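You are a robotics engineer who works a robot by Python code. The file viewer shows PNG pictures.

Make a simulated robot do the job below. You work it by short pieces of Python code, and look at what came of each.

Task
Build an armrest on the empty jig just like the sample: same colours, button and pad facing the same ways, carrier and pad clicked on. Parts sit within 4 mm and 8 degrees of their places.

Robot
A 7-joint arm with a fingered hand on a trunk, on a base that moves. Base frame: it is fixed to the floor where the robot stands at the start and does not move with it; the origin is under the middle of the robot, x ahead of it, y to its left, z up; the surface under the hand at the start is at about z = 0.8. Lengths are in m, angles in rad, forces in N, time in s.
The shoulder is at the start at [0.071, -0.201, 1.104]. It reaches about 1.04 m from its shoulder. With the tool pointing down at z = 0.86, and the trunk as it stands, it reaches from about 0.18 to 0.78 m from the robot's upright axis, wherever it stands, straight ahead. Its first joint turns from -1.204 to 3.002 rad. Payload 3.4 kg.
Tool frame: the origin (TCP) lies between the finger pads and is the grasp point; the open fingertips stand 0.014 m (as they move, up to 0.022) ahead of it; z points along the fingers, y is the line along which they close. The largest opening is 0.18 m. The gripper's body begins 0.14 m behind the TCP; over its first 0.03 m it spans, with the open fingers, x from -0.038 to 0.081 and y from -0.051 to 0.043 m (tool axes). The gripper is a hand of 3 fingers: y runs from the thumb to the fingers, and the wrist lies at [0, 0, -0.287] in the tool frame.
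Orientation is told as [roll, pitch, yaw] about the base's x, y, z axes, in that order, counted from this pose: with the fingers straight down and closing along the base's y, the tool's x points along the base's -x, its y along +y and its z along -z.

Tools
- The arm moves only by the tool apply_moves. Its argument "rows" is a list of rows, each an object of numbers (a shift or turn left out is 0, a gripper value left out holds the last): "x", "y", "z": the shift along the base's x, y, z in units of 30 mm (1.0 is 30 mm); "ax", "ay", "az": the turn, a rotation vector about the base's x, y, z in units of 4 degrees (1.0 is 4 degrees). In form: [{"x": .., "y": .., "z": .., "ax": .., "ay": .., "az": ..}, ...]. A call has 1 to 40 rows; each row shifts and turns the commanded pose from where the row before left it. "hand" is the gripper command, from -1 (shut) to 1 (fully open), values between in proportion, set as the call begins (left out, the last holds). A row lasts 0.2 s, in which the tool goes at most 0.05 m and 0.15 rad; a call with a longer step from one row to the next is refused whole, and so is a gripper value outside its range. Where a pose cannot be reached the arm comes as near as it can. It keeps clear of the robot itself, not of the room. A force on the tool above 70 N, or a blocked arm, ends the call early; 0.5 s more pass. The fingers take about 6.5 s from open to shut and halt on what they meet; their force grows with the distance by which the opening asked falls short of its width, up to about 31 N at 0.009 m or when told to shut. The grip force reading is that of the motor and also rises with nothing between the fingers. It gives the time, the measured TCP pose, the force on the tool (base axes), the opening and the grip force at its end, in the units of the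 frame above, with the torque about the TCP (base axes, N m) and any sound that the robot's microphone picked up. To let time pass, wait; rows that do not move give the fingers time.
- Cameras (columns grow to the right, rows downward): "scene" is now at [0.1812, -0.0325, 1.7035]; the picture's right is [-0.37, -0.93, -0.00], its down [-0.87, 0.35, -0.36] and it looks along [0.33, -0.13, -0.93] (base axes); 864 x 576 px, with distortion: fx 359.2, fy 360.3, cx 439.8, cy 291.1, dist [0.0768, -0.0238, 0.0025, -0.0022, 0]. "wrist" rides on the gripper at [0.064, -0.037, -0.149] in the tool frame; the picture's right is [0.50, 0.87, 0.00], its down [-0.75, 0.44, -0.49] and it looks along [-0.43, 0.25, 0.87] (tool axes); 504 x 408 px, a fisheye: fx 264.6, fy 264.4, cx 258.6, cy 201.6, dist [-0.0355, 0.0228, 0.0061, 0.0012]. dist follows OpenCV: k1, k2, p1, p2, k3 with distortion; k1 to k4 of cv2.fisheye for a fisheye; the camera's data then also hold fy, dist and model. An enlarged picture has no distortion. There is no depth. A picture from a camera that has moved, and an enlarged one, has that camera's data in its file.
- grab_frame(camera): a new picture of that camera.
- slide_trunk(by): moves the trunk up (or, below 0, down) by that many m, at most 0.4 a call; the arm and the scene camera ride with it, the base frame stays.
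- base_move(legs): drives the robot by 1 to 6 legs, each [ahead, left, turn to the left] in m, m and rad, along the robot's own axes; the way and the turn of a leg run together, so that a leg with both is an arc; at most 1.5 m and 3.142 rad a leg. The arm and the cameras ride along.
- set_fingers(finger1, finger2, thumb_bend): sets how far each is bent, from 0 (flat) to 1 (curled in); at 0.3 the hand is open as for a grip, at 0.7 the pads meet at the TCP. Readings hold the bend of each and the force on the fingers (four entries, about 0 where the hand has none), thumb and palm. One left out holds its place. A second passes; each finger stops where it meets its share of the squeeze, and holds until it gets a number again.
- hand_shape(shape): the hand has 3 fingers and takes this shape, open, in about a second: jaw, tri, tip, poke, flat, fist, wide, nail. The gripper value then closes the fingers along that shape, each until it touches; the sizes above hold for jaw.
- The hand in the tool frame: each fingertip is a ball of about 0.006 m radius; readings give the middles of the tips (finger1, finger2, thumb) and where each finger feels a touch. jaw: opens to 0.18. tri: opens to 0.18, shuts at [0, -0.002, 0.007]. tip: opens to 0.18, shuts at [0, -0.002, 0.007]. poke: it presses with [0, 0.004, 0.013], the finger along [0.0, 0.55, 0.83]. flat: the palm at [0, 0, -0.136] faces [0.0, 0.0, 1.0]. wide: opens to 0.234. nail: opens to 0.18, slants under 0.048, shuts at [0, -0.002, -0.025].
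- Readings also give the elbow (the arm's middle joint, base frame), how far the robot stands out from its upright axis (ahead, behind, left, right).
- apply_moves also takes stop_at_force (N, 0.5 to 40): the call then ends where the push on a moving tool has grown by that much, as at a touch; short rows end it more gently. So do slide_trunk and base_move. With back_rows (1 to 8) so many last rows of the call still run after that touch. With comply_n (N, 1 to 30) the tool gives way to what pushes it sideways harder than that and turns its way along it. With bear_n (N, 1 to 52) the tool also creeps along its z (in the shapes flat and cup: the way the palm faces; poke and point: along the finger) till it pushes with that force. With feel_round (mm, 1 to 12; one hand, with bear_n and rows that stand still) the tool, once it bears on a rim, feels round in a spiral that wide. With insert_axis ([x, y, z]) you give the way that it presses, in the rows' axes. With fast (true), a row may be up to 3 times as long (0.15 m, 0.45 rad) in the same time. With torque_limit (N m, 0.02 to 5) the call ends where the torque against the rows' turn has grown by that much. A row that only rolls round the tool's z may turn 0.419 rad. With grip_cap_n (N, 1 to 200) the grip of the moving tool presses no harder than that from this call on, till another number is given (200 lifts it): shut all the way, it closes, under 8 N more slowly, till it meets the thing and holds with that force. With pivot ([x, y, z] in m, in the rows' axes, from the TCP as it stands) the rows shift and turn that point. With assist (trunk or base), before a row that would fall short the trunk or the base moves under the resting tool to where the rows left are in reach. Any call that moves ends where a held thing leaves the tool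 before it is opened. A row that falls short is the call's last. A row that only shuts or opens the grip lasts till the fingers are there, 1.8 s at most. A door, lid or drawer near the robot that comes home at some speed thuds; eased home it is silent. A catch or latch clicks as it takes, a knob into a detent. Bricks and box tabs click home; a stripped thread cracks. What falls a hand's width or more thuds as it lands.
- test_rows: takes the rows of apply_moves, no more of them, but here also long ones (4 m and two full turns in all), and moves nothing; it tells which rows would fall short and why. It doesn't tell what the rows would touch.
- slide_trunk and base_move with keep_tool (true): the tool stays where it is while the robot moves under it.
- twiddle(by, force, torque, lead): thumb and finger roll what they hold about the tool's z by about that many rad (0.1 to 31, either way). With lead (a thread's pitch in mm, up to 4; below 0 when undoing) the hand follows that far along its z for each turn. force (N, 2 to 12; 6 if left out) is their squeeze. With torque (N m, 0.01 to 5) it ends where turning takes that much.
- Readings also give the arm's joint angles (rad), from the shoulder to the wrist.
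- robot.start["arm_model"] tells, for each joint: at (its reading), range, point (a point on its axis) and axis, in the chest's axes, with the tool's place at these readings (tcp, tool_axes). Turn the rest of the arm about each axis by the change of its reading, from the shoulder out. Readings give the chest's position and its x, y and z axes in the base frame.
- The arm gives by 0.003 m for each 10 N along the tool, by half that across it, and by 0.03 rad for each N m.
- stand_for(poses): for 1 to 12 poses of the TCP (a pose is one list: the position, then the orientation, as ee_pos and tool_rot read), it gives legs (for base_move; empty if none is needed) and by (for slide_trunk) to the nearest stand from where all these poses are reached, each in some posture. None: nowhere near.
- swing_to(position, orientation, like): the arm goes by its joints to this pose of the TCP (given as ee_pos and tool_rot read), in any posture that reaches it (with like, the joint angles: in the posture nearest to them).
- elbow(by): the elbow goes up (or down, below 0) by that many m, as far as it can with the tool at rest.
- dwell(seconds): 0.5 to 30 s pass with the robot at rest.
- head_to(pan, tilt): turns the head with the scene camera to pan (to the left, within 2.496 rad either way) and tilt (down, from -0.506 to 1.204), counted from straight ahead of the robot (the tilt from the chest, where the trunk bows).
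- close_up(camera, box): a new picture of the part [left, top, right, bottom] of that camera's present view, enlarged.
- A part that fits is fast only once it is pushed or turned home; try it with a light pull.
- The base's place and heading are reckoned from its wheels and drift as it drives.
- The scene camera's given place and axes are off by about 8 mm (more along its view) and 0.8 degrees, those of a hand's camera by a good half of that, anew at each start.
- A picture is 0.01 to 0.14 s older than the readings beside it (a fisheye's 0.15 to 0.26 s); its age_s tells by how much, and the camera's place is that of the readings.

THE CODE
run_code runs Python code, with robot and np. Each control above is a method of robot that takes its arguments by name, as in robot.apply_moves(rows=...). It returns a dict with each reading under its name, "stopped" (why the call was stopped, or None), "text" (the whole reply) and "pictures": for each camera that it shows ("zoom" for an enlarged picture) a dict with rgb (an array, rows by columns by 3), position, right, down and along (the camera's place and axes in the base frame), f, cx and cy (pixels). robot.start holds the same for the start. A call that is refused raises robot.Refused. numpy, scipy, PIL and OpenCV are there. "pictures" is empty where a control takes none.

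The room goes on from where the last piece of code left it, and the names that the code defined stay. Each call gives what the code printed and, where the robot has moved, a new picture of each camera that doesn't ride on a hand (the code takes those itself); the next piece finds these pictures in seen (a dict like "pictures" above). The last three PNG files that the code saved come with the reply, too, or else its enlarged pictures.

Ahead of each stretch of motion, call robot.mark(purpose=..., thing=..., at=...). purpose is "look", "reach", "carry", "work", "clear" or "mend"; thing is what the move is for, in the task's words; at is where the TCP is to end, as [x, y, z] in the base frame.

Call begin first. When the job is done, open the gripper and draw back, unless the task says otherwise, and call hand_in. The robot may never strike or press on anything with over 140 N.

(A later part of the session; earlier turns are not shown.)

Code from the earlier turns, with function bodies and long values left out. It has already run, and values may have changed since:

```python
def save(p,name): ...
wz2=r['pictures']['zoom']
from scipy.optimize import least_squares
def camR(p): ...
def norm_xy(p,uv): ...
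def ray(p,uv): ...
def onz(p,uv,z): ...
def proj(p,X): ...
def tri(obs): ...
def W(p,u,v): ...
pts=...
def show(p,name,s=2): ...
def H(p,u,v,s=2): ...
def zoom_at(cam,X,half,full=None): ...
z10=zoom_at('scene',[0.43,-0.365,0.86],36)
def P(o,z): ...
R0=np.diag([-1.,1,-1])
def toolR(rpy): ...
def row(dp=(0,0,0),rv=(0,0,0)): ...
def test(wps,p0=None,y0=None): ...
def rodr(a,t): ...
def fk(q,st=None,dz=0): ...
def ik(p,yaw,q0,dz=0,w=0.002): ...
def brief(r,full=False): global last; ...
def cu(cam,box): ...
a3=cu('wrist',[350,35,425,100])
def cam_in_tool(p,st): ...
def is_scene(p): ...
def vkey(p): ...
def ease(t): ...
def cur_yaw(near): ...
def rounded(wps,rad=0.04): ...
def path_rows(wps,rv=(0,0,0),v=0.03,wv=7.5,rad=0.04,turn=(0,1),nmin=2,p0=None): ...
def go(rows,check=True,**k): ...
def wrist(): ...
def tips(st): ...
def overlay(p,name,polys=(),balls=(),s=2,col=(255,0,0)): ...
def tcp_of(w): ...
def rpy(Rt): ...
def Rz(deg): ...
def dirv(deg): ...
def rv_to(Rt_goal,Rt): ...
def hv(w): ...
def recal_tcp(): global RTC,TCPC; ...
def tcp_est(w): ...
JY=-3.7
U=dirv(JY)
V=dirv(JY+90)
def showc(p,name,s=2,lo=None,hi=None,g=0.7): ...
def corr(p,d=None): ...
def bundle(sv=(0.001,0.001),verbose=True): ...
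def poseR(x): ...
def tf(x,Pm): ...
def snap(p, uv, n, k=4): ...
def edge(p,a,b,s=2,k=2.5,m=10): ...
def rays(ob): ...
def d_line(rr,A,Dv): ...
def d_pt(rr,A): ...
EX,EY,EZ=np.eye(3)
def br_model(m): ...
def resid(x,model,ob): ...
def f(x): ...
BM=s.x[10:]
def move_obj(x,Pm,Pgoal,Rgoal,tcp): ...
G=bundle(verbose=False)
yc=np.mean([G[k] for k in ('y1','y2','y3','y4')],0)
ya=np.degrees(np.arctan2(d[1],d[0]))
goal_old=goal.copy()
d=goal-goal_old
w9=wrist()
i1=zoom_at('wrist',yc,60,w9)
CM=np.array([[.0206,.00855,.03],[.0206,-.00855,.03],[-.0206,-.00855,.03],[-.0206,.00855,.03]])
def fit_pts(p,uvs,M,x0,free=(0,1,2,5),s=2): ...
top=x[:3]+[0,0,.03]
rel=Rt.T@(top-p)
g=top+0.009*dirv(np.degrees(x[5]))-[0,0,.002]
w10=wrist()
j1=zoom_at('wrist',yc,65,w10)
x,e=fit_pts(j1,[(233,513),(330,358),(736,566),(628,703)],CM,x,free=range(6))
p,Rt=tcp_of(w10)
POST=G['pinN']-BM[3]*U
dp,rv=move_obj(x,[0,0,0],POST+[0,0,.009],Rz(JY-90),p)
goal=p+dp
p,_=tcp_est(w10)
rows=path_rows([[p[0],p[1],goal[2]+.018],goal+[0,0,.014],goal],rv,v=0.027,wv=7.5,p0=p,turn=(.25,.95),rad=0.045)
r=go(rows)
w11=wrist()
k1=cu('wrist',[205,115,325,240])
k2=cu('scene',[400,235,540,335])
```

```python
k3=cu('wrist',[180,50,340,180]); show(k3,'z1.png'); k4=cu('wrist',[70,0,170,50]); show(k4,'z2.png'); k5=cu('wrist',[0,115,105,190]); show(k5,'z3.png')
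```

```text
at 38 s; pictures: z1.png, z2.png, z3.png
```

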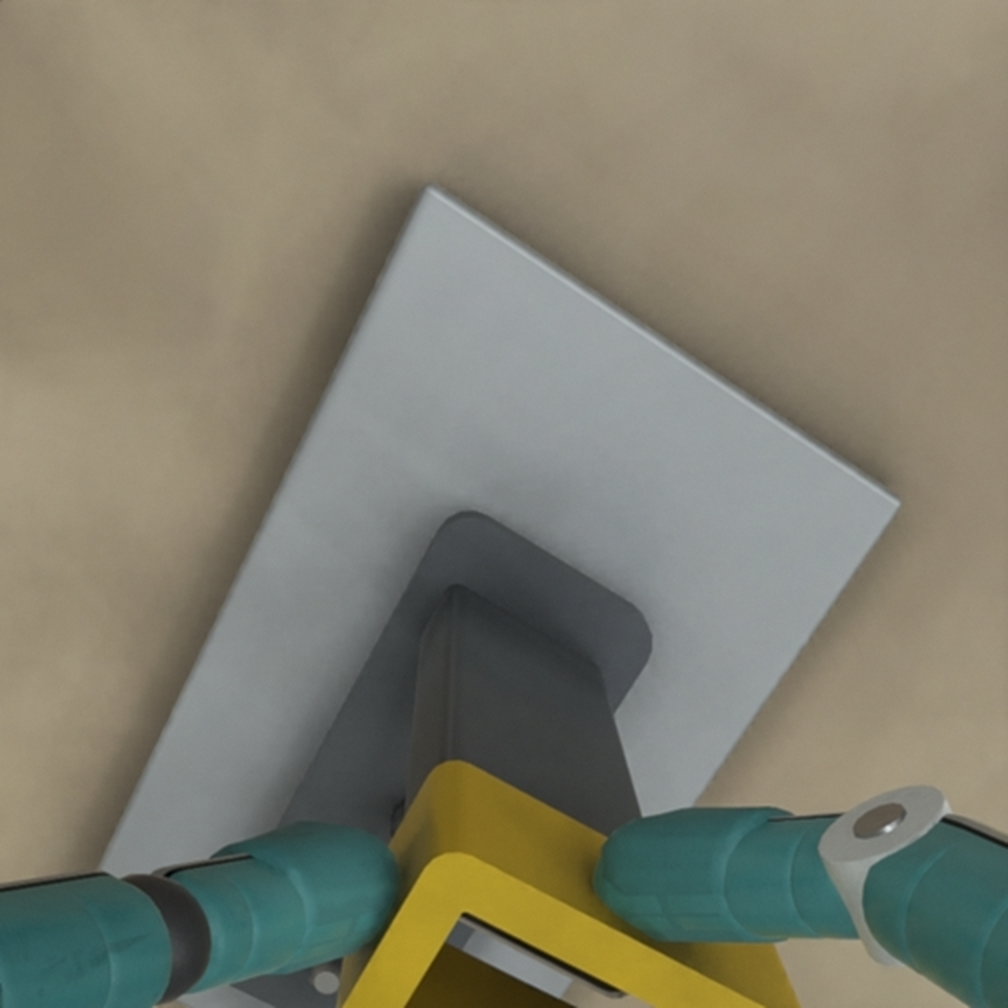

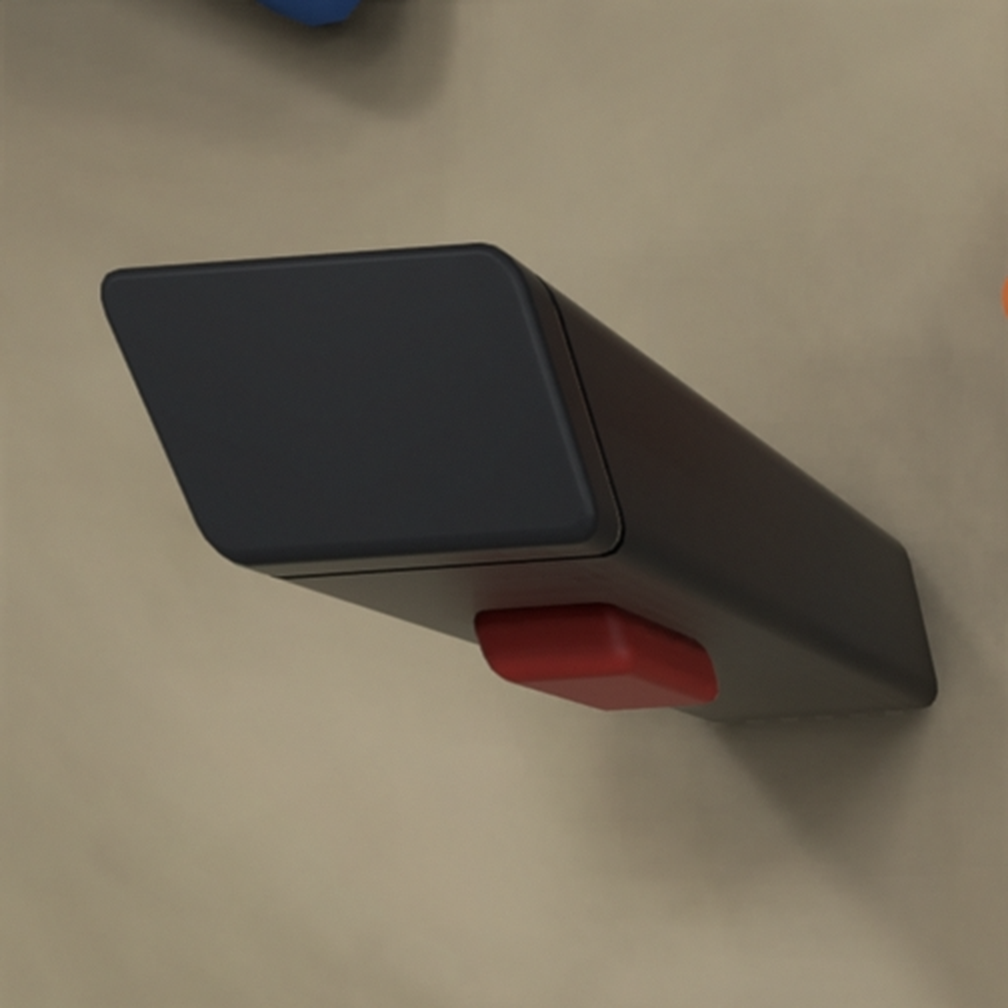

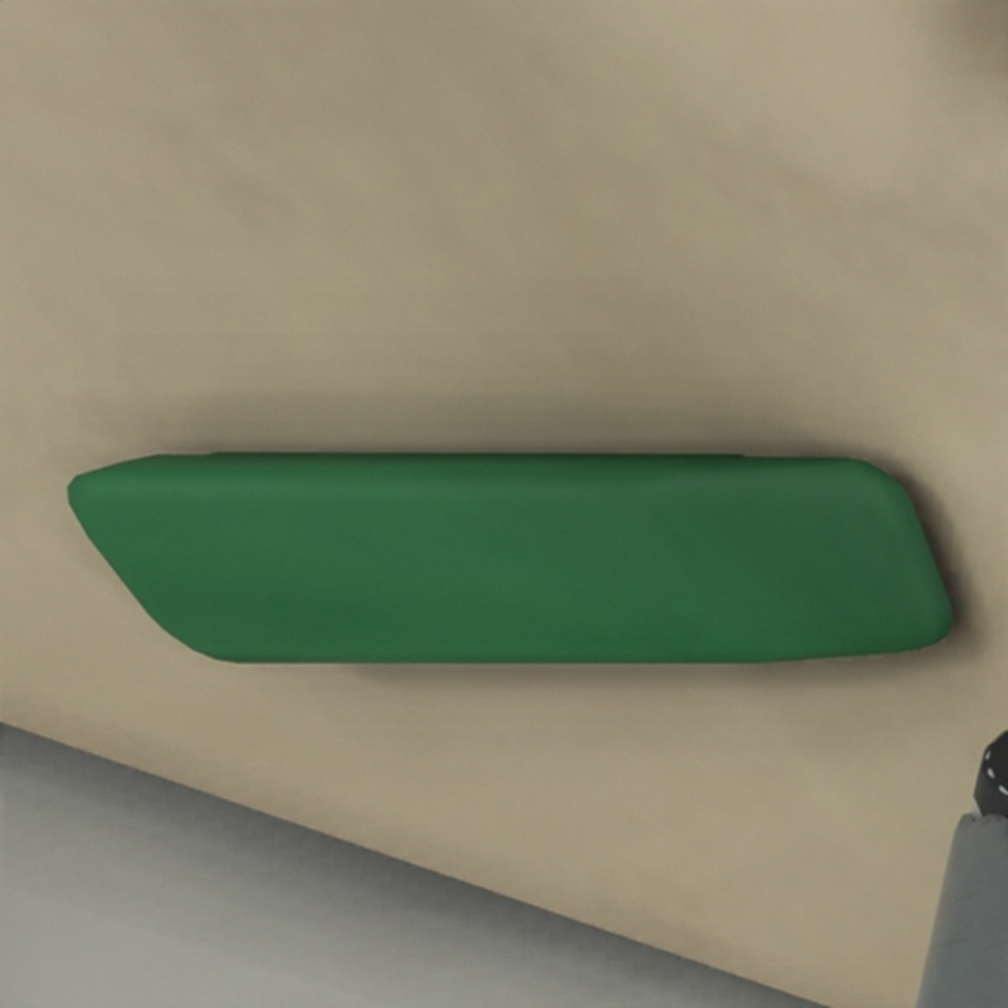

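```python
pts['jNR'].append(H(k3,429,185)); pts['jNL'].append(H(k3,902,503)); pts['pinF'].append(H(k1,207.5,622))
c=np.mean([P(H(corr(k4),*uv),.9135) for uv in [(92,273),(512,244),(604,539),(217,562)]],0); pts['slv'].append((k4,tuple(proj(corr(k4),c)[0])))
for n,uv in dict(o1=(957,658),o2=(1100,651.5),o3=(1106,709),o4=(963,715),jFL=(139,175),jNR=(701,624),jNL=(317,743),pinF=(352,190)).items(): pts[n].append(H(k2,*uv,1.5))
# collar corners seen by both cameras
pts['yk1']=[H(k1,716,875),H(k2,351,220.5,1.5)]; pts['yk2']=[H(k1,826,732),H(k2,371,280,1.5)]; pts['yk3']=[H(k1,404,520),H(k2,530,234.5,1.5)]
G=bundle(verbose=False); print(G['pinN'],G['pinF'],G['yk1'],G['yk2'],G['yk3'])
COL=dict(c1=(CM[0],None),c2=(CM[1],None),c3=(CM[2],None),c4=(CM[3],None),Rb=([0,-.0151,0],EX),Rt=([0,-.0151,.03],EX),Lt=([0,.0151,.03],EX),Ft=([.027,0,.03],EY),Bt=([-.027,0,.03],EY),Fb=([.027,0,0],EY))
obC=[('c1',[H(k1,307,682)]),('c2',[H(k1,404,520)]),('c3',[H(k1,826,732)]),('c4',[H(k1,716,875)]),('c4',[H(k2,351,220.5,1.5)]),('c3',[H(k2,371,280,1.5)]),('c2',[H(k2,530,234.5,1.5)]),
('Rb',edge(k1,(420,311),(600,406))),('Rt',edge(k1,(420,443),(880,675))),('Lt',edge(k1,(250,727),(690,932))),('Bt',edge(k1,(900,745),(765,917))),('Fb',edge(k1,(355,330),(305,412))),('Rb',edge(k2,(375,353),(410,343),1.5)),('Rb',edge(k2,(498,317),(540,304),1.5))]
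def fit(model,ob,x0,free=range(6),pr=None):
    rr=[(k,rays(o)) for k,o in ob]; x0=np.array(x0,float); free=list(free)
    def f(z):
        x=x0.copy(); x[free]=z; return resid(x,model,rr)
    s=least_squares(f,x0[free],loss='soft_l1',f_scale=.0003,x_scale=1e-3); x=x0.copy(); x[free]=s.x
    print('fit',x[:3],np.round(np.degrees(x[3:]),2),'res',np.round(s.fun*1000,1)); return x
xC=fit(COL,obC,[.499,-.169,.96,0,0,np.radians(-93.7)])
obP=[('R',edge(k3,(435,535),(295,810))),('B',edge(k3,(490,517),(625,600))),('L',edge(k3,(645,662),(618,705))),('L',edge(k2,(260,215),(365,532),1.5)),('R',edge(k2,(514,420),(534,475),1.5)),('Bb',edge(k2,(400,555),(520,519),1.5)),('tF',edge(k1,(420,535),(610,631)))]
xP=fit(br_model(BM),obP,[.499,-.169,G['pinN'][2]-.022,0,0,np.radians(-3.7)],free=(0,1,5))
print(tcp_of(w11)[0],rpy(tcp_of(w11)[1]))
```

```text
cost 65.52341445943303 w [ 1.9494 -3.3593 -5.0362 -7.7626 -1.3576 -2.8433] s [ 4.1158  1.0105 11.3216 -1.1533 -5.8259 -8.5077]
[ 0.5446 -0.172   0.8318] [ 0.588  -0.175   0.8317] [ 0.5072 -0.1461  0.9884] [ 0.4903 -0.145   0.9878] [ 0.4877 -0.1863  0.9879]
fit [ 0.4977 -0.1663  0.9582] [  0.41  -0.25 -93.39] res [ 0.1  0.   0.1 -0.1 -0.1 -0.1  0.  -0.  -0.   0.1 -0.   0.  -0.  -0.1 -0.   0.1 -0.1  0.1  0.   0.1 -0.  -0.  -0.   0.1  0.  -0.2 -0.1  0.   0.  -0.1 -0.1
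  0.1  0.1  0.   0. ]
fit [ 0.4998 -0.1681  0.8098] [ 0.    0.   -3.79] res [-0.6 -0.1  0.8  0.7  0.1  0.   0.2  0.4  0.1  0.1 -0.5 -0.5 -0.1 -0.1]
[ 0.496  -0.1794  0.9851] [ 1.7369 -0.4796 -3.6823]
at 38 s; pictures: none, as the robot has not moved
```

```python
POST=np.array([0.4996,-0.1685,0.9507])
e=np.array([.0019,-.0022,0])
robot.mark(purpose='carry',thing='yellow collar onto the post',at=[0.498,-0.1816,0.845])
rows=[row(e*.6+[0,0,-.002],(0,0,-.3)),row(e*.4+[0,0,-.003])]+[row([0,0,-.004])]*4+[row([0,0,-.005])]*22+[row([0,0,-.003])]*2+[row([0,0,-.002])]*3
r=go(rows,stop_at_force=5); print(r['fingertips'],r['finger forces'])
w12=wrist(); show(w12,'w.png'); l2=cu('scene',[400,235,540,335]); show(l2,'z2.png',1.5)
```

```text
t 45.8 pos [ 0.5011 -0.1788  0.8453] rpy [ 1.72 -0.4  -3.67] F [-0.6, -0.2, 1.7] T [0.01, 0.03, -0.02] w 0.0313 gf 12.2 stopped stopped in row 33: the force on the tool changed by as much as was asked; the commanded pose now lies on the row's line, as far along as the tool got
    touch : [[0.0149, 0.0119, 0.0068], [-0.0154, 0.0113, 0.0066], [-0.0001, -0.0143, 0.0058]]
    joints allow a turn about the tool's z of : [0.349, -5.585]
    stopped in row 33 : the force on the tool changed by as much as was asked; the commanded pose now lies on the row's line, as far along as the tool got
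[[0.0179, 0.0116, 0.0073], [-0.0184, 0.0126, 0.0077], [0.0008, -0.0188, 0.0056]] [13.1, 12.9, 0.0, 0.0, 4.2, 0.0]
at 46 s; pictures: scene, w.png, z2.png
```

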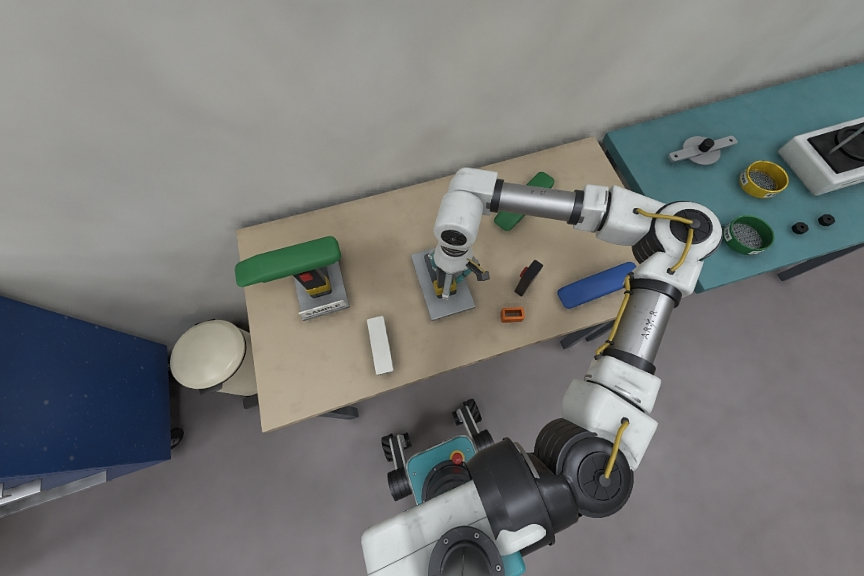

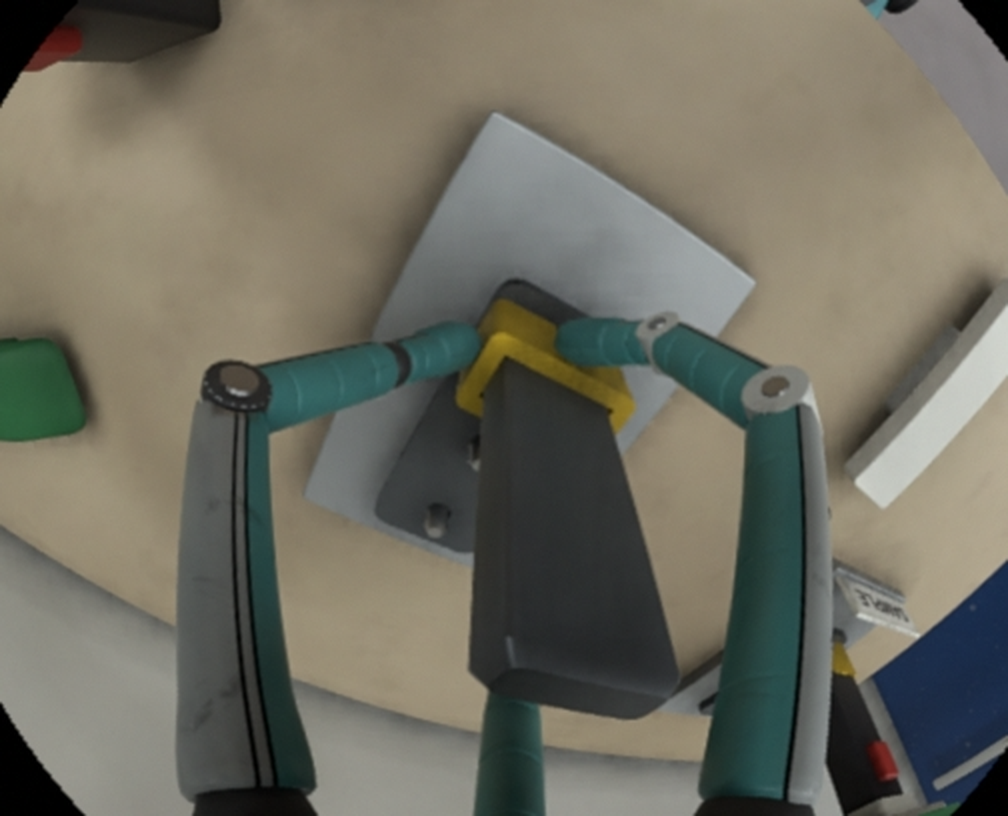

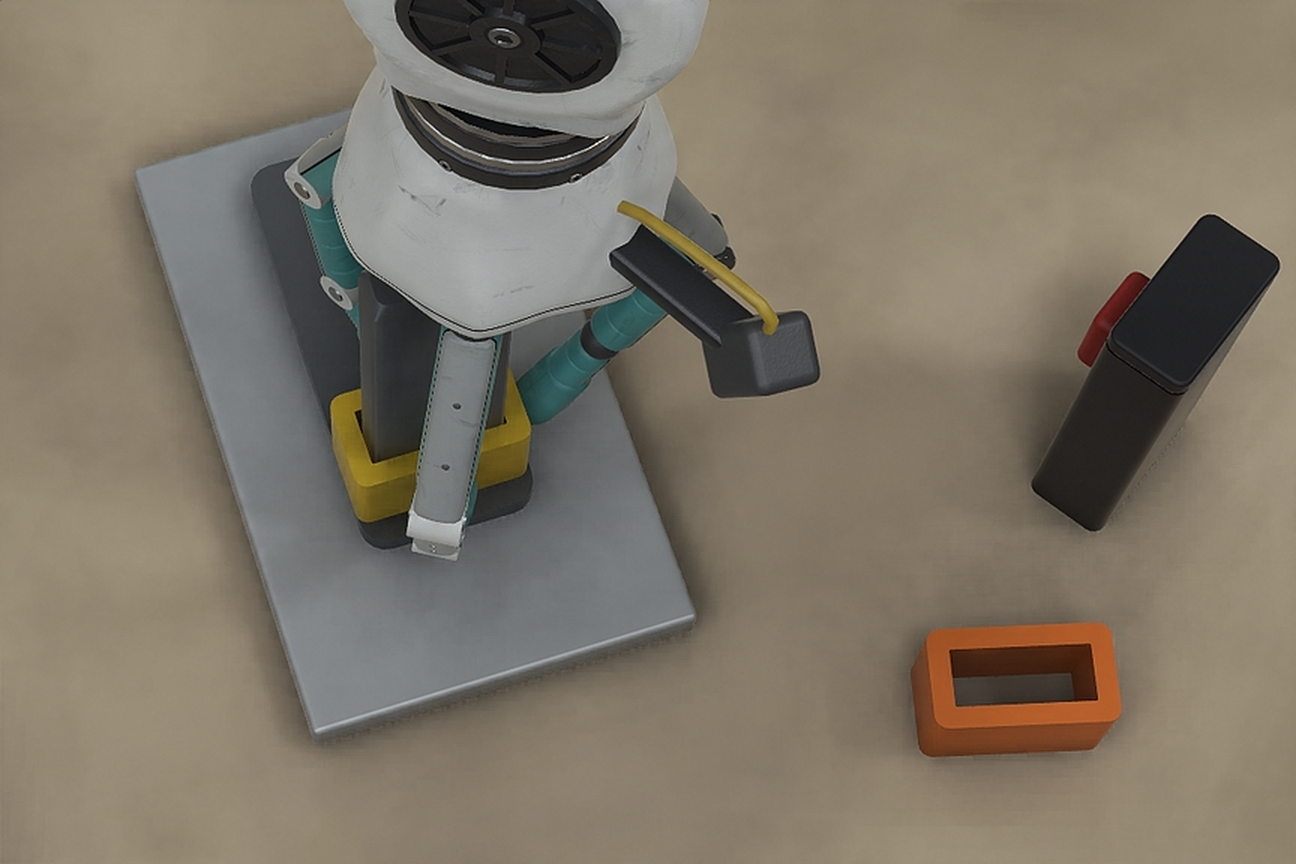

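```python
def resid(x,model,ob):
    R=poseR(x); out=[]
    for k,rr in ob:
        m=model[k]; A=R@np.array(m[0],float)+x[:3]
        if m[1] is None: out+=d_pt(rr,A)
        elif len(m)==2: out+=d_line(rr,A,R@m[1])
        else:  # rounded edge of radius m[2]; m[3] points outward
            for o,d in rr:
                n=np.cross(d,R@m[1]); n/=np.linalg.norm(n); n*=np.sign(n@(R@np.array(m[3],float)))
                out.append(((A-o)@n+m[2])/np.linalg.norm(A-o)**.5*.5)
    return np.array(out)
def box_model(hx,hy,z0,z1,rc,rt=0.001,pre='',cx=0,cy=0):
    M={}
    for sx,a in ((1,'+'),(-1,'-')):
        M[pre+'tx'+a]=([cx+sx*(hx-rt),cy,z1-rt],EY,rt,[sx,0,1]); M[pre+'ty'+a]=([cx,cy+sx*(hy-rt),z1-rt],EX,rt,[0,sx,1])
        M[pre+'bx'+a]=([cx+sx*hx,cy,z0],EY); M[pre+'by'+a]=([cx,cy+sx*hy,z0],EX)
        for sy,b in ((1,'+'),(-1,'-')): M[pre+'v'+a+b]=([cx+sx*(hx-rc),cy+sy*(hy-rc),(z0+z1)/2],EZ,rc,[sx,sy,0])
    return M
obS=[('tx+',edge(z10,(735,205),(625,342),1.5)),('ty-',edge(z10,(772,197),(842,246),1.5)),('by+',edge(z10,(520,583),(585,627),1.5)),('v++',edge(z10,(585,418),(515,558),1.5)),
('tx-',edge(a3,(832,325),(695,755))),('ty-',edge(a3,(650,265),(810,266))),('v+-',edge(a3,(190,393),(560,285))),('v++',edge(a3,(120,765),(420,800))),('bx+',edge(a3,(152,435),(95,725))),
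('tx-',edge(k4,(135,268),(465,244))),('ty-',edge(k4,(108,315),(195,518))),('v+-',edge(k4,(290,581),(465,639))),('v-+',edge(k4,(565,296),(890,535))),('by+',edge(k4,(911,565),(935,680))),
('tx+',edge(wz2,(175,669*1008/816),(425,671*1008/816))),('bx-',edge(wz2,(185,318*1008/816),(385,320*1008/816))),('v--',edge(wz2,(161,340*1008/816),(149,540*1008/816))),('v-+',edge(wz2,(410,340*1008/816),(454,545*1008/816)))]
rS=[(k,rays(o)) for k,o in obS]
s=least_squares(lambda x:resid(np.r_[x[:3],0,0,x[3]],box_model(x[4],x[5],0,x[6],x[7]),rS),[.432,-.366,.799,.52,.0125,.025,.115,.003],loss='soft_l1',f_scale=.0003,x_scale=1e-3)
print(s.x,np.degrees(s.x[3]),np.round(s.fun*1000,1)); xS=np.r_[s.x[:3],0,0,s.x[3]]; SM=s.x[4:]
def onplane(o,A,n):
    oo,d=ray(corr(o[0]),o[1]); return oo+d*((A-oo)@n)/(d@n)
n=poseR(xS)[:,0]
for uv in [(422,470),(378,650)]: print('button top',(onplane(H(a3,*uv),xS[:3]+n*SM[0],n)-xS[:3])@poseR(xS))
```

```text
[ 0.4322 -0.3655  0.7993  0.5174  0.0129  0.0249  0.1151  0.004 ] 29.644029308390575 [-0.1  0.   0.   0.1  0.2  0.2  0.  -0.1 -0.2 -0.   0.   0.2  0.  -0.   0.1 -0.2  0.1  0.   0.   0.   0.1  0.  -0.   0.  -0.1 -0.   0.1  0.  -0.  -0.  -0.1
 -0.1 -0.1 -0.3  0.4  0.2]
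button top [ 0.0129 -0.0091  0.088 ]
button top [0.0129 0.0091 0.0883]
at 46 s; pictures: none, as the robot has not moved
```

```python
p,Rt=tcp_est(w12)
robot.mark(purpose='clear',thing='yellow collar',at=[p[0],p[1],0.99])
r=robot.apply_moves(rows=[row()],hand=hv(0.054)); brief(r); print(r['fingertips'])
assert r['gripper_width']>0.048
sa=np.degrees(xS[5])
goal=xS[:3]+0.0093*dirv(sa-90); goal[2]=xS[2]+SM[2]-0.006
print('sleeve top in tool',(Rz(sa)@R0).T@(xS[:3]+[0,0,SM[2]]-goal))
robot.mark(purpose='reach',thing='black sleeve with the red button',at=goal.tolist())
hov=goal+[0,0,.035]
rows=path_rows([[p[0],p[1],1.0],[hov[0],hov[1],.985],hov],rv_to(Rz(sa)@R0,Rt),v=0.034,p0=p,turn=(.35,.9),rad=0.033); print(len(rows))
r=go(rows)
w13=wrist(); show(w13,'w.png'); m1=cu('wrist',[200,105,330,240]); showc(m1,'z1.png'); m2=cu('scene',[400,235,540,335]); show(m2,'z2.png',1.5)
```

```text
t 47.2 pos [ 0.5011 -0.1786  0.8448] rpy [ 1.72 -0.4  -3.67] F [0.1, 0.7, -0.3] T [-0.01, -0.04, 0.01] w 0.0543 gf 0.0 stopped None
    mean force : [-0.25, -0.18, 0.66]
    joints allow a turn about the tool's z of : [0.349, -5.585]
[[0.028, 0.0171, 0.0071], [-0.0297, 0.0173, 0.0066], [-0.0001, -0.0334, 0.0075]]
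sleeve top in tool [ 0.      0.0093 -0.006 ]
15
t 50.8 pos [ 0.4361 -0.3736  0.9435] rpy [ 0.4   0.17 29.45] F [-0.4, 0.0, -0.4] T [-0.01, 0.01, -0.02] w 0.0546 gf 0.1 stopped None
    joints allow a turn about the tool's z of : [1.396, -4.538]
at 51 s; pictures: scene, w.png, z1.png, z2.png
```

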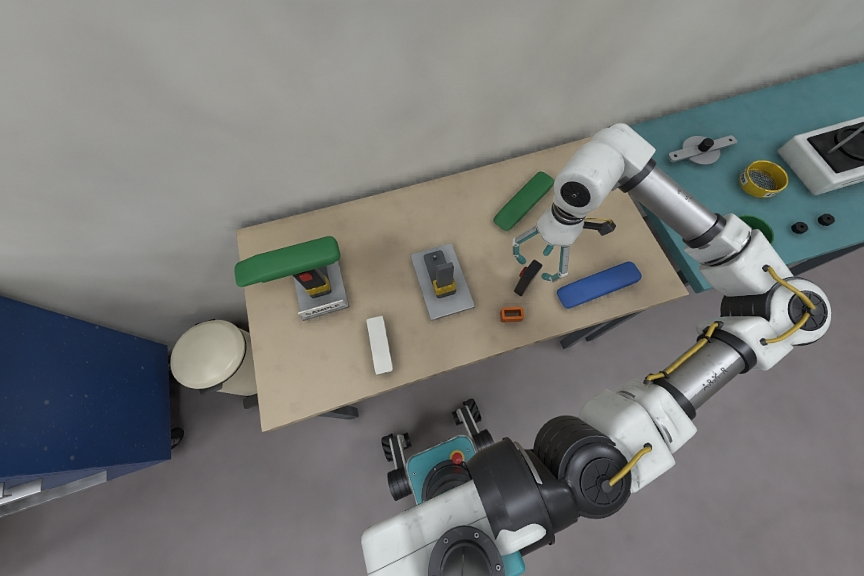

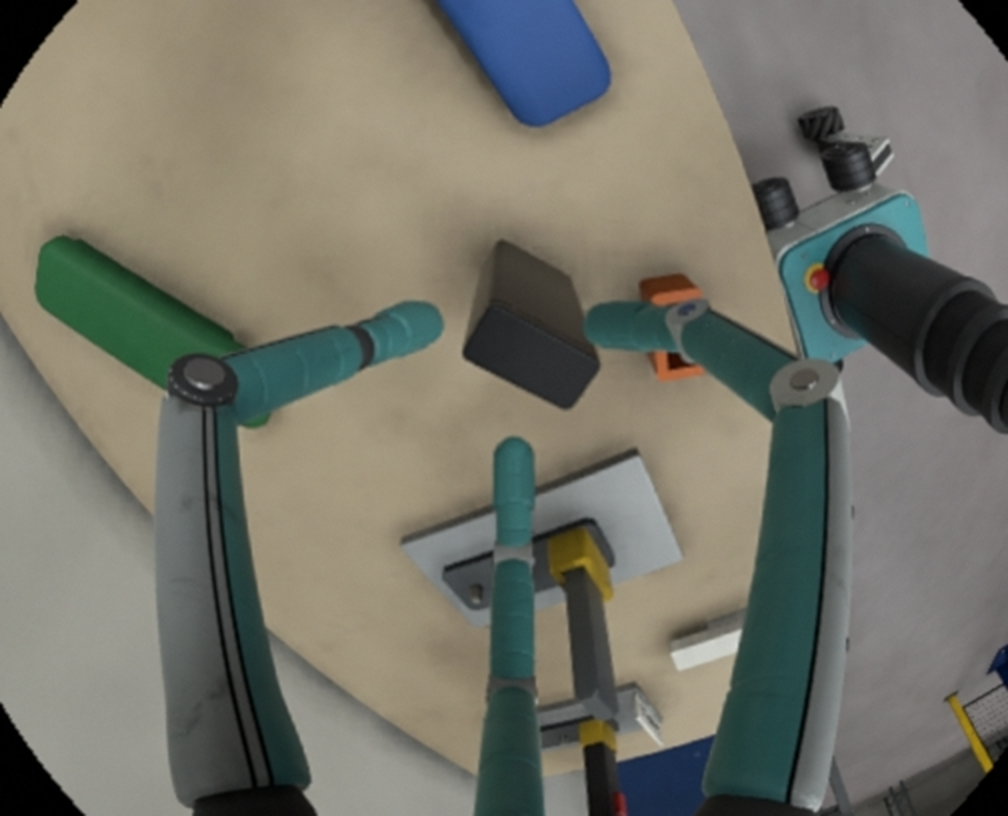

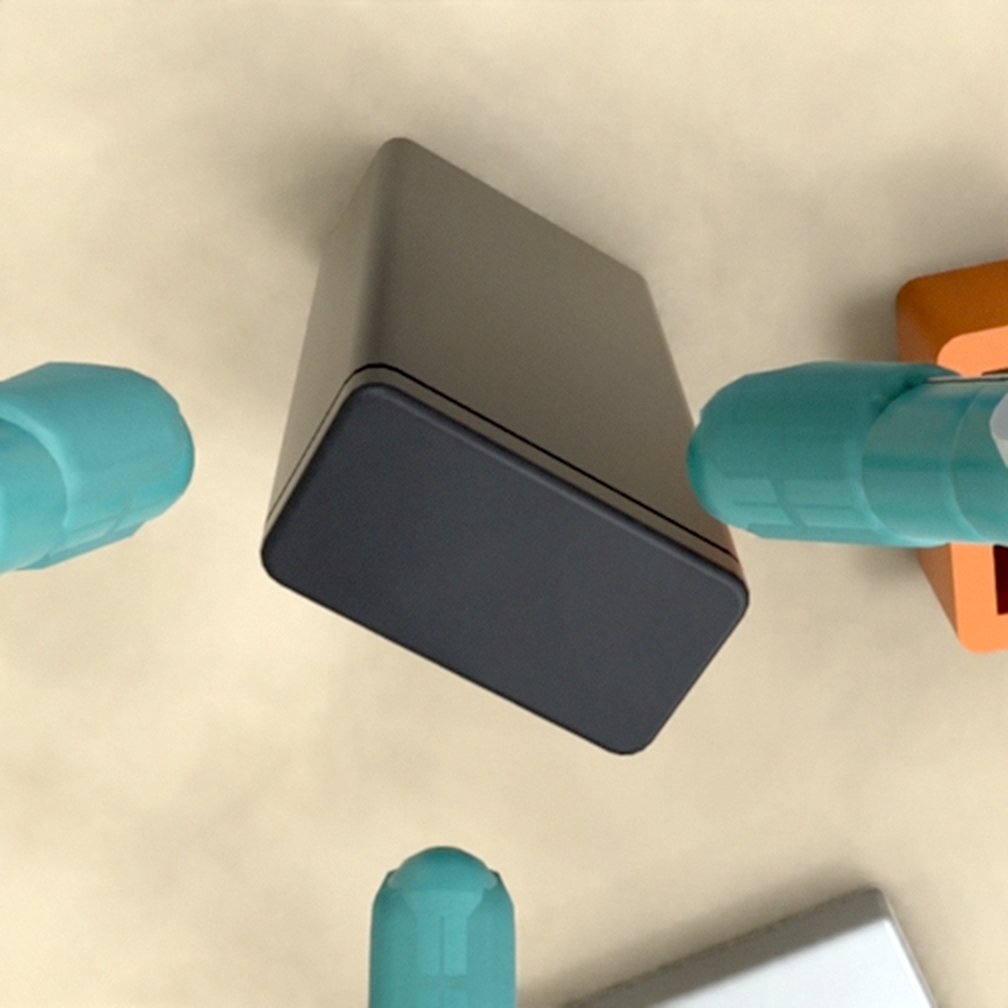

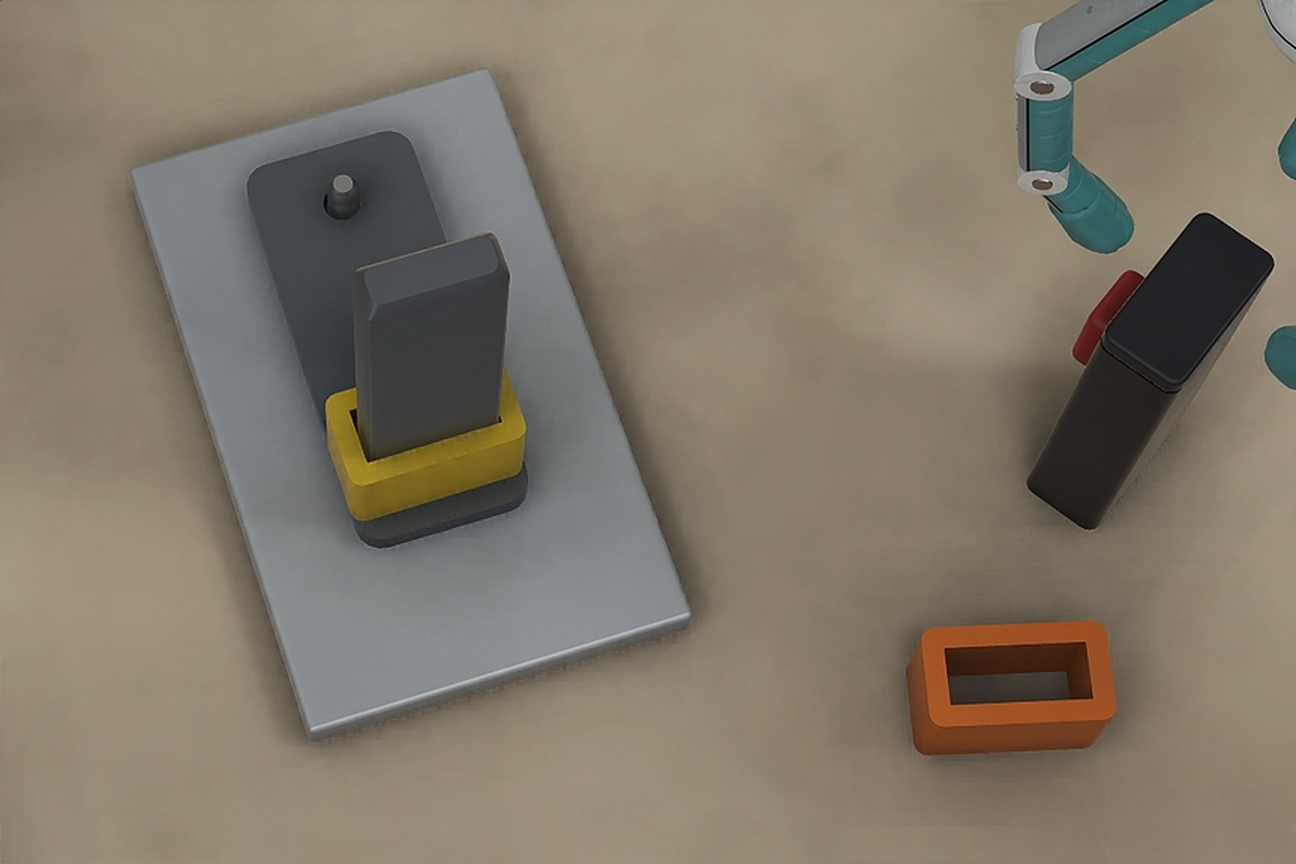

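```python
m3=cu('wrist',[10,110,145,220])
SLV=box_model(SM[0],SM[1],0,SM[2],SM[3])
ob=[('tx+',edge(m1,(290,588),(600,748))),('ty+',edge(m1,(740,622),(660,733))),('bx-',edge(m1,(420,146),(630,268))),('v+-',edge(m1,(318,265),(268,515))),('v-+',edge(m1,(652,295),(694,418))),('by-',edge(m1,(378,157),(335,228)))]
x=fit(SLV,ob,xS,free=(0,1,2,5))
p,Rt=tcp_of(w13); top=x[:3]+[0,0,SM[2]]; rel=Rt.T@(top-p); print('top in tool',rel,p,rpy(Rt))
assert abs(rel[0])<.004 and abs(rel[1]-.0093)<.004 and abs(rel[2]-.029)<.004
g=top+0.0093*dirv(np.degrees(x[5])-90)-[0,0,.005]
r=go(path_rows([g],rv_to(Rz(np.degrees(x[5]))@R0,Rt),v=0.011,p0=p),hand=hv(0.048))
assert np.linalg.norm(r['wrist_force'])<3
r=robot.apply_moves(rows=[row()],hand=-1,grip_cap_n=12); brief(r); print(r['fingertips'],r['finger forces'],r['bend'])
w14=wrist(); show(w14,'w.png'); n1=cu('wrist',[200,105,330,240]); showc(n1,'z1.png'); n2=cu('scene',[480,240,600,330]); show(n2,'z2.png',1.5)
```

```text
fit [ 0.4315 -0.366   0.7992] [ 0.    0.   29.64] res [-0.  -0.1  0.1  0.1 -0.   0.   0.1 -0.1 -0.1 -0.1  0.1 -0. ]
top in tool [-0.0027  0.0096  0.0298] [ 0.4342 -0.3759  0.944 ] [ 0.4492  0.2494 29.5565]
t 52.0 pos [ 0.4381 -0.3725  0.908 ] rpy [-0.17 -0.17 29.62] F [-0.8, -0.6, -0.4] T [0.0, 0.01, 0.03] w 0.046 gf 0.1 stopped None
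    joints allow a turn about the tool's z of : [1.396, -4.538]
t 53.5 pos [ 0.4381 -0.3727  0.9078] rpy [-0.17 -0.17 29.62] F [0.5, -0.3, 0.0] T [-0.02, -0.01, -0.02] w 0.0269 gf 12.2 stopped None
    mean force : [-0.07, -0.18, 0.11]
    touch : [[0.0138, 0.0099, 0.0072], [-0.0128, 0.0085, 0.0068], [-0.0002, -0.0143, 0.0059]]
    joints allow a turn about the tool's z of : [1.396, -4.538]
[[0.0176, 0.0098, 0.0068], [-0.0168, 0.0091, 0.0065], [-0.0002, -0.0174, 0.0059]] [9.8, 9.6, 0.0, 0.0, 10.5, 0.1] [0.64, 0.64, 0.64]
at 54 s; pictures: scene, w.png, z1.png, z2.png
```

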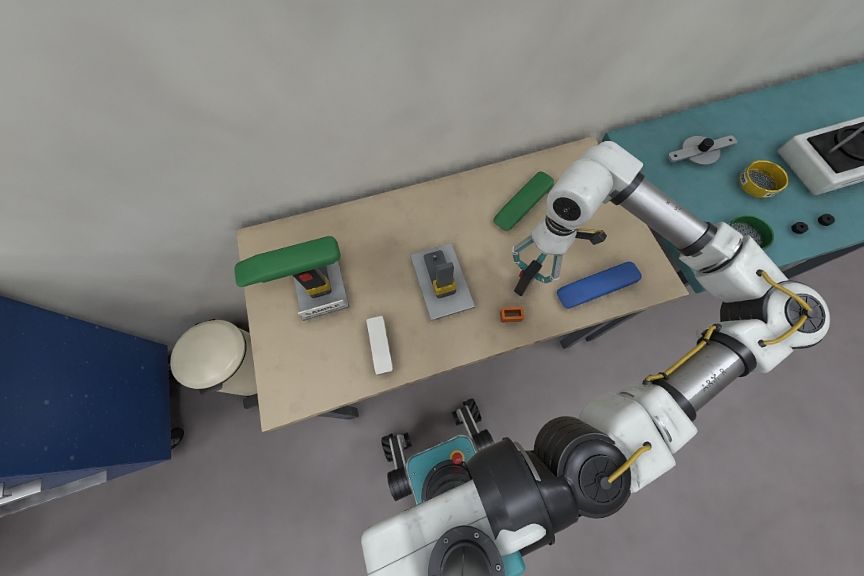

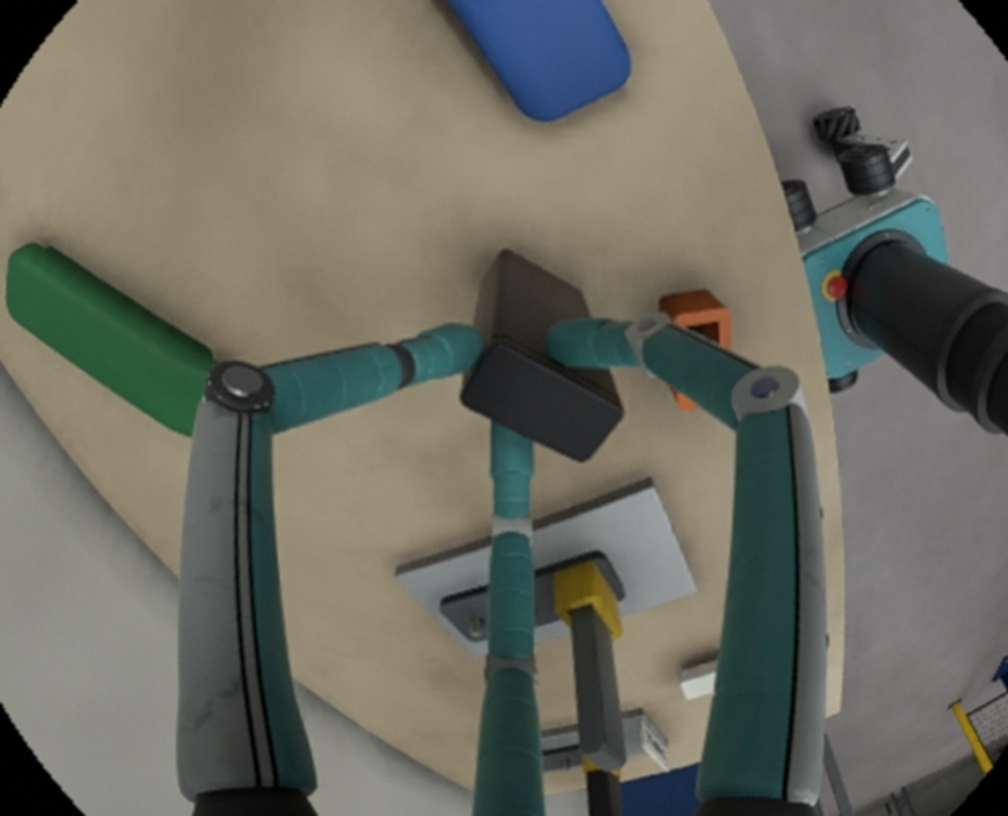

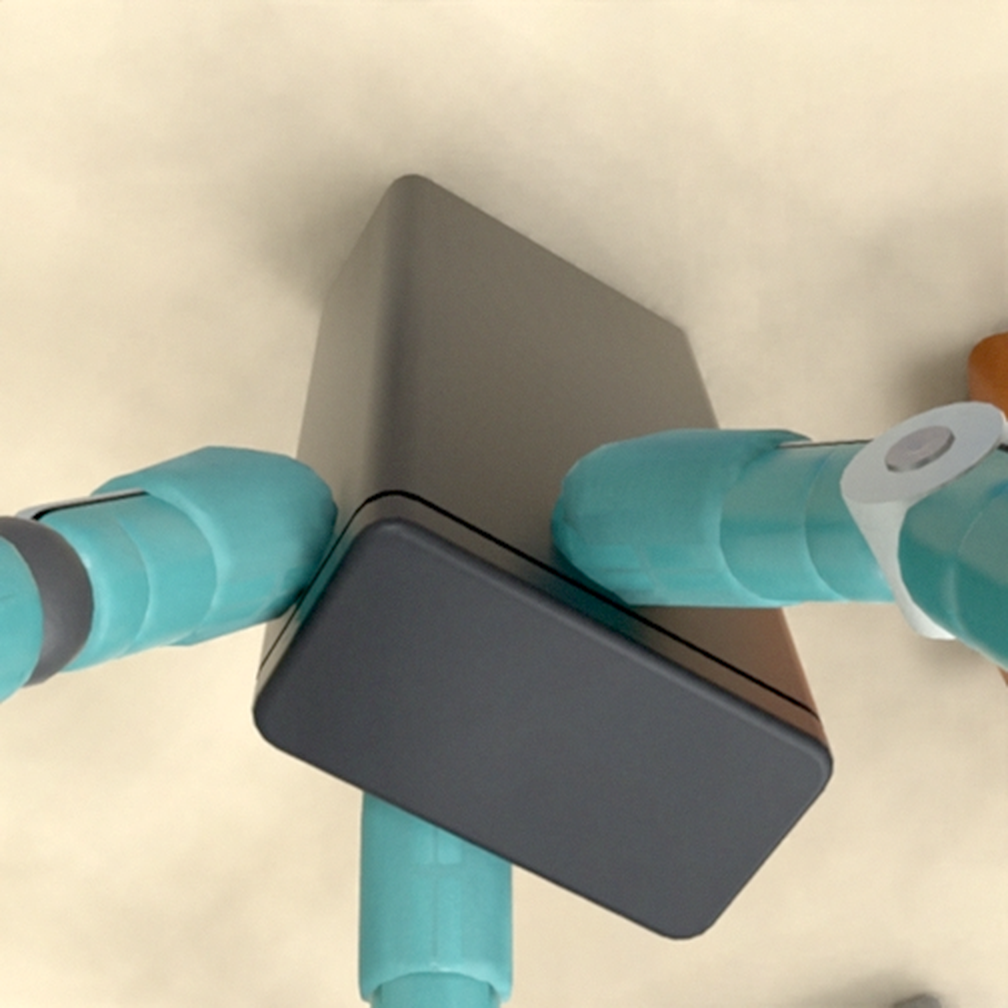

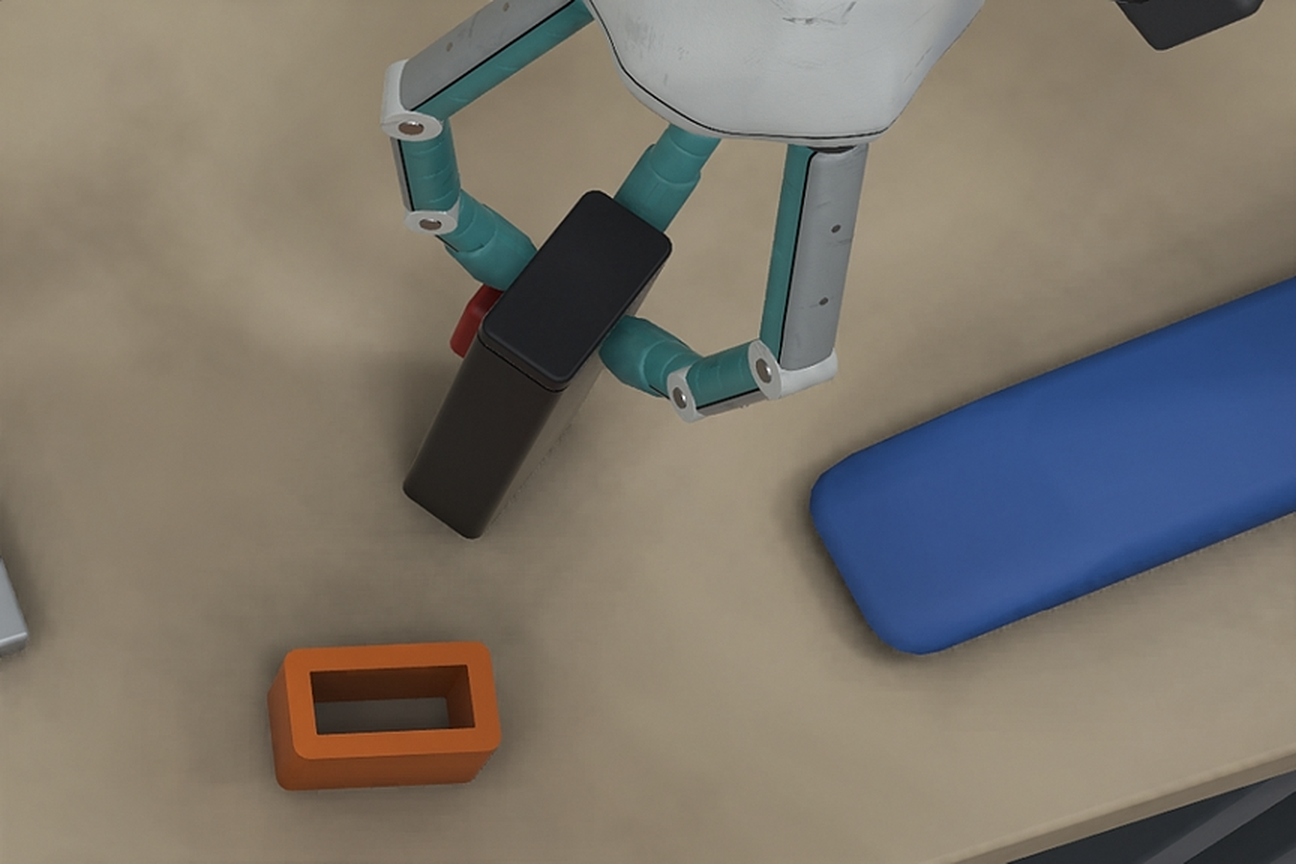

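```python
p,Rt=tcp_est(w14)
goal=POST+0.0115*V; goal[2]=POST[2]+.010+.109
robot.mark(purpose='carry',thing='sleeve onto the post, button as on the sample',at=[goal[0],goal[1],0.957])
rows=path_rows([[p[0],p[1],goal[2]+.016],goal+[0,0,.014],goal],rv_to(Rz(JY+180)@R0,Rt),v=0.028,wv=7.8,p0=p,turn=(.1,.95),rad=0.09); print(len(rows))
r=go(rows); print(r['fingertips'],r['finger forces'],r['joint angles'])
w15=wrist(); show(w15,'w.png'); o1=cu('wrist',[200,105,330,240]); showc(o1,'z1.png'); o2=cu('scene',[400,235,540,335]); show(o2,'z2.png',1.5)
```

```text
27
t 59.4 pos [ 0.5015 -0.1556  1.0689] rpy [ -0.17   0.   176.47] F [0.1, -0.4, -1.1] T [0.01, 0.0, -0.01] w 0.0257 gf 12.3 stopped None
    touch : [[0.0137, 0.0108, 0.0069], [-0.0126, 0.0098, 0.0071], [-0.0005, -0.0131, 0.0076]]
    joints allow a turn about the tool's z of : [3.84, -2.443]
[[0.0176, 0.0098, 0.0068], [-0.0154, 0.0102, 0.0068], [0.0, -0.0162, 0.0071]] [12.2, 11.9, 0.0, 0.0, 8.8, 0.0] [2.292, 0.777, -1.651, 1.679, -1.148, 1.827, -0.571]
at 59 s; pictures: scene, w.png, z1.png, z2.png
```

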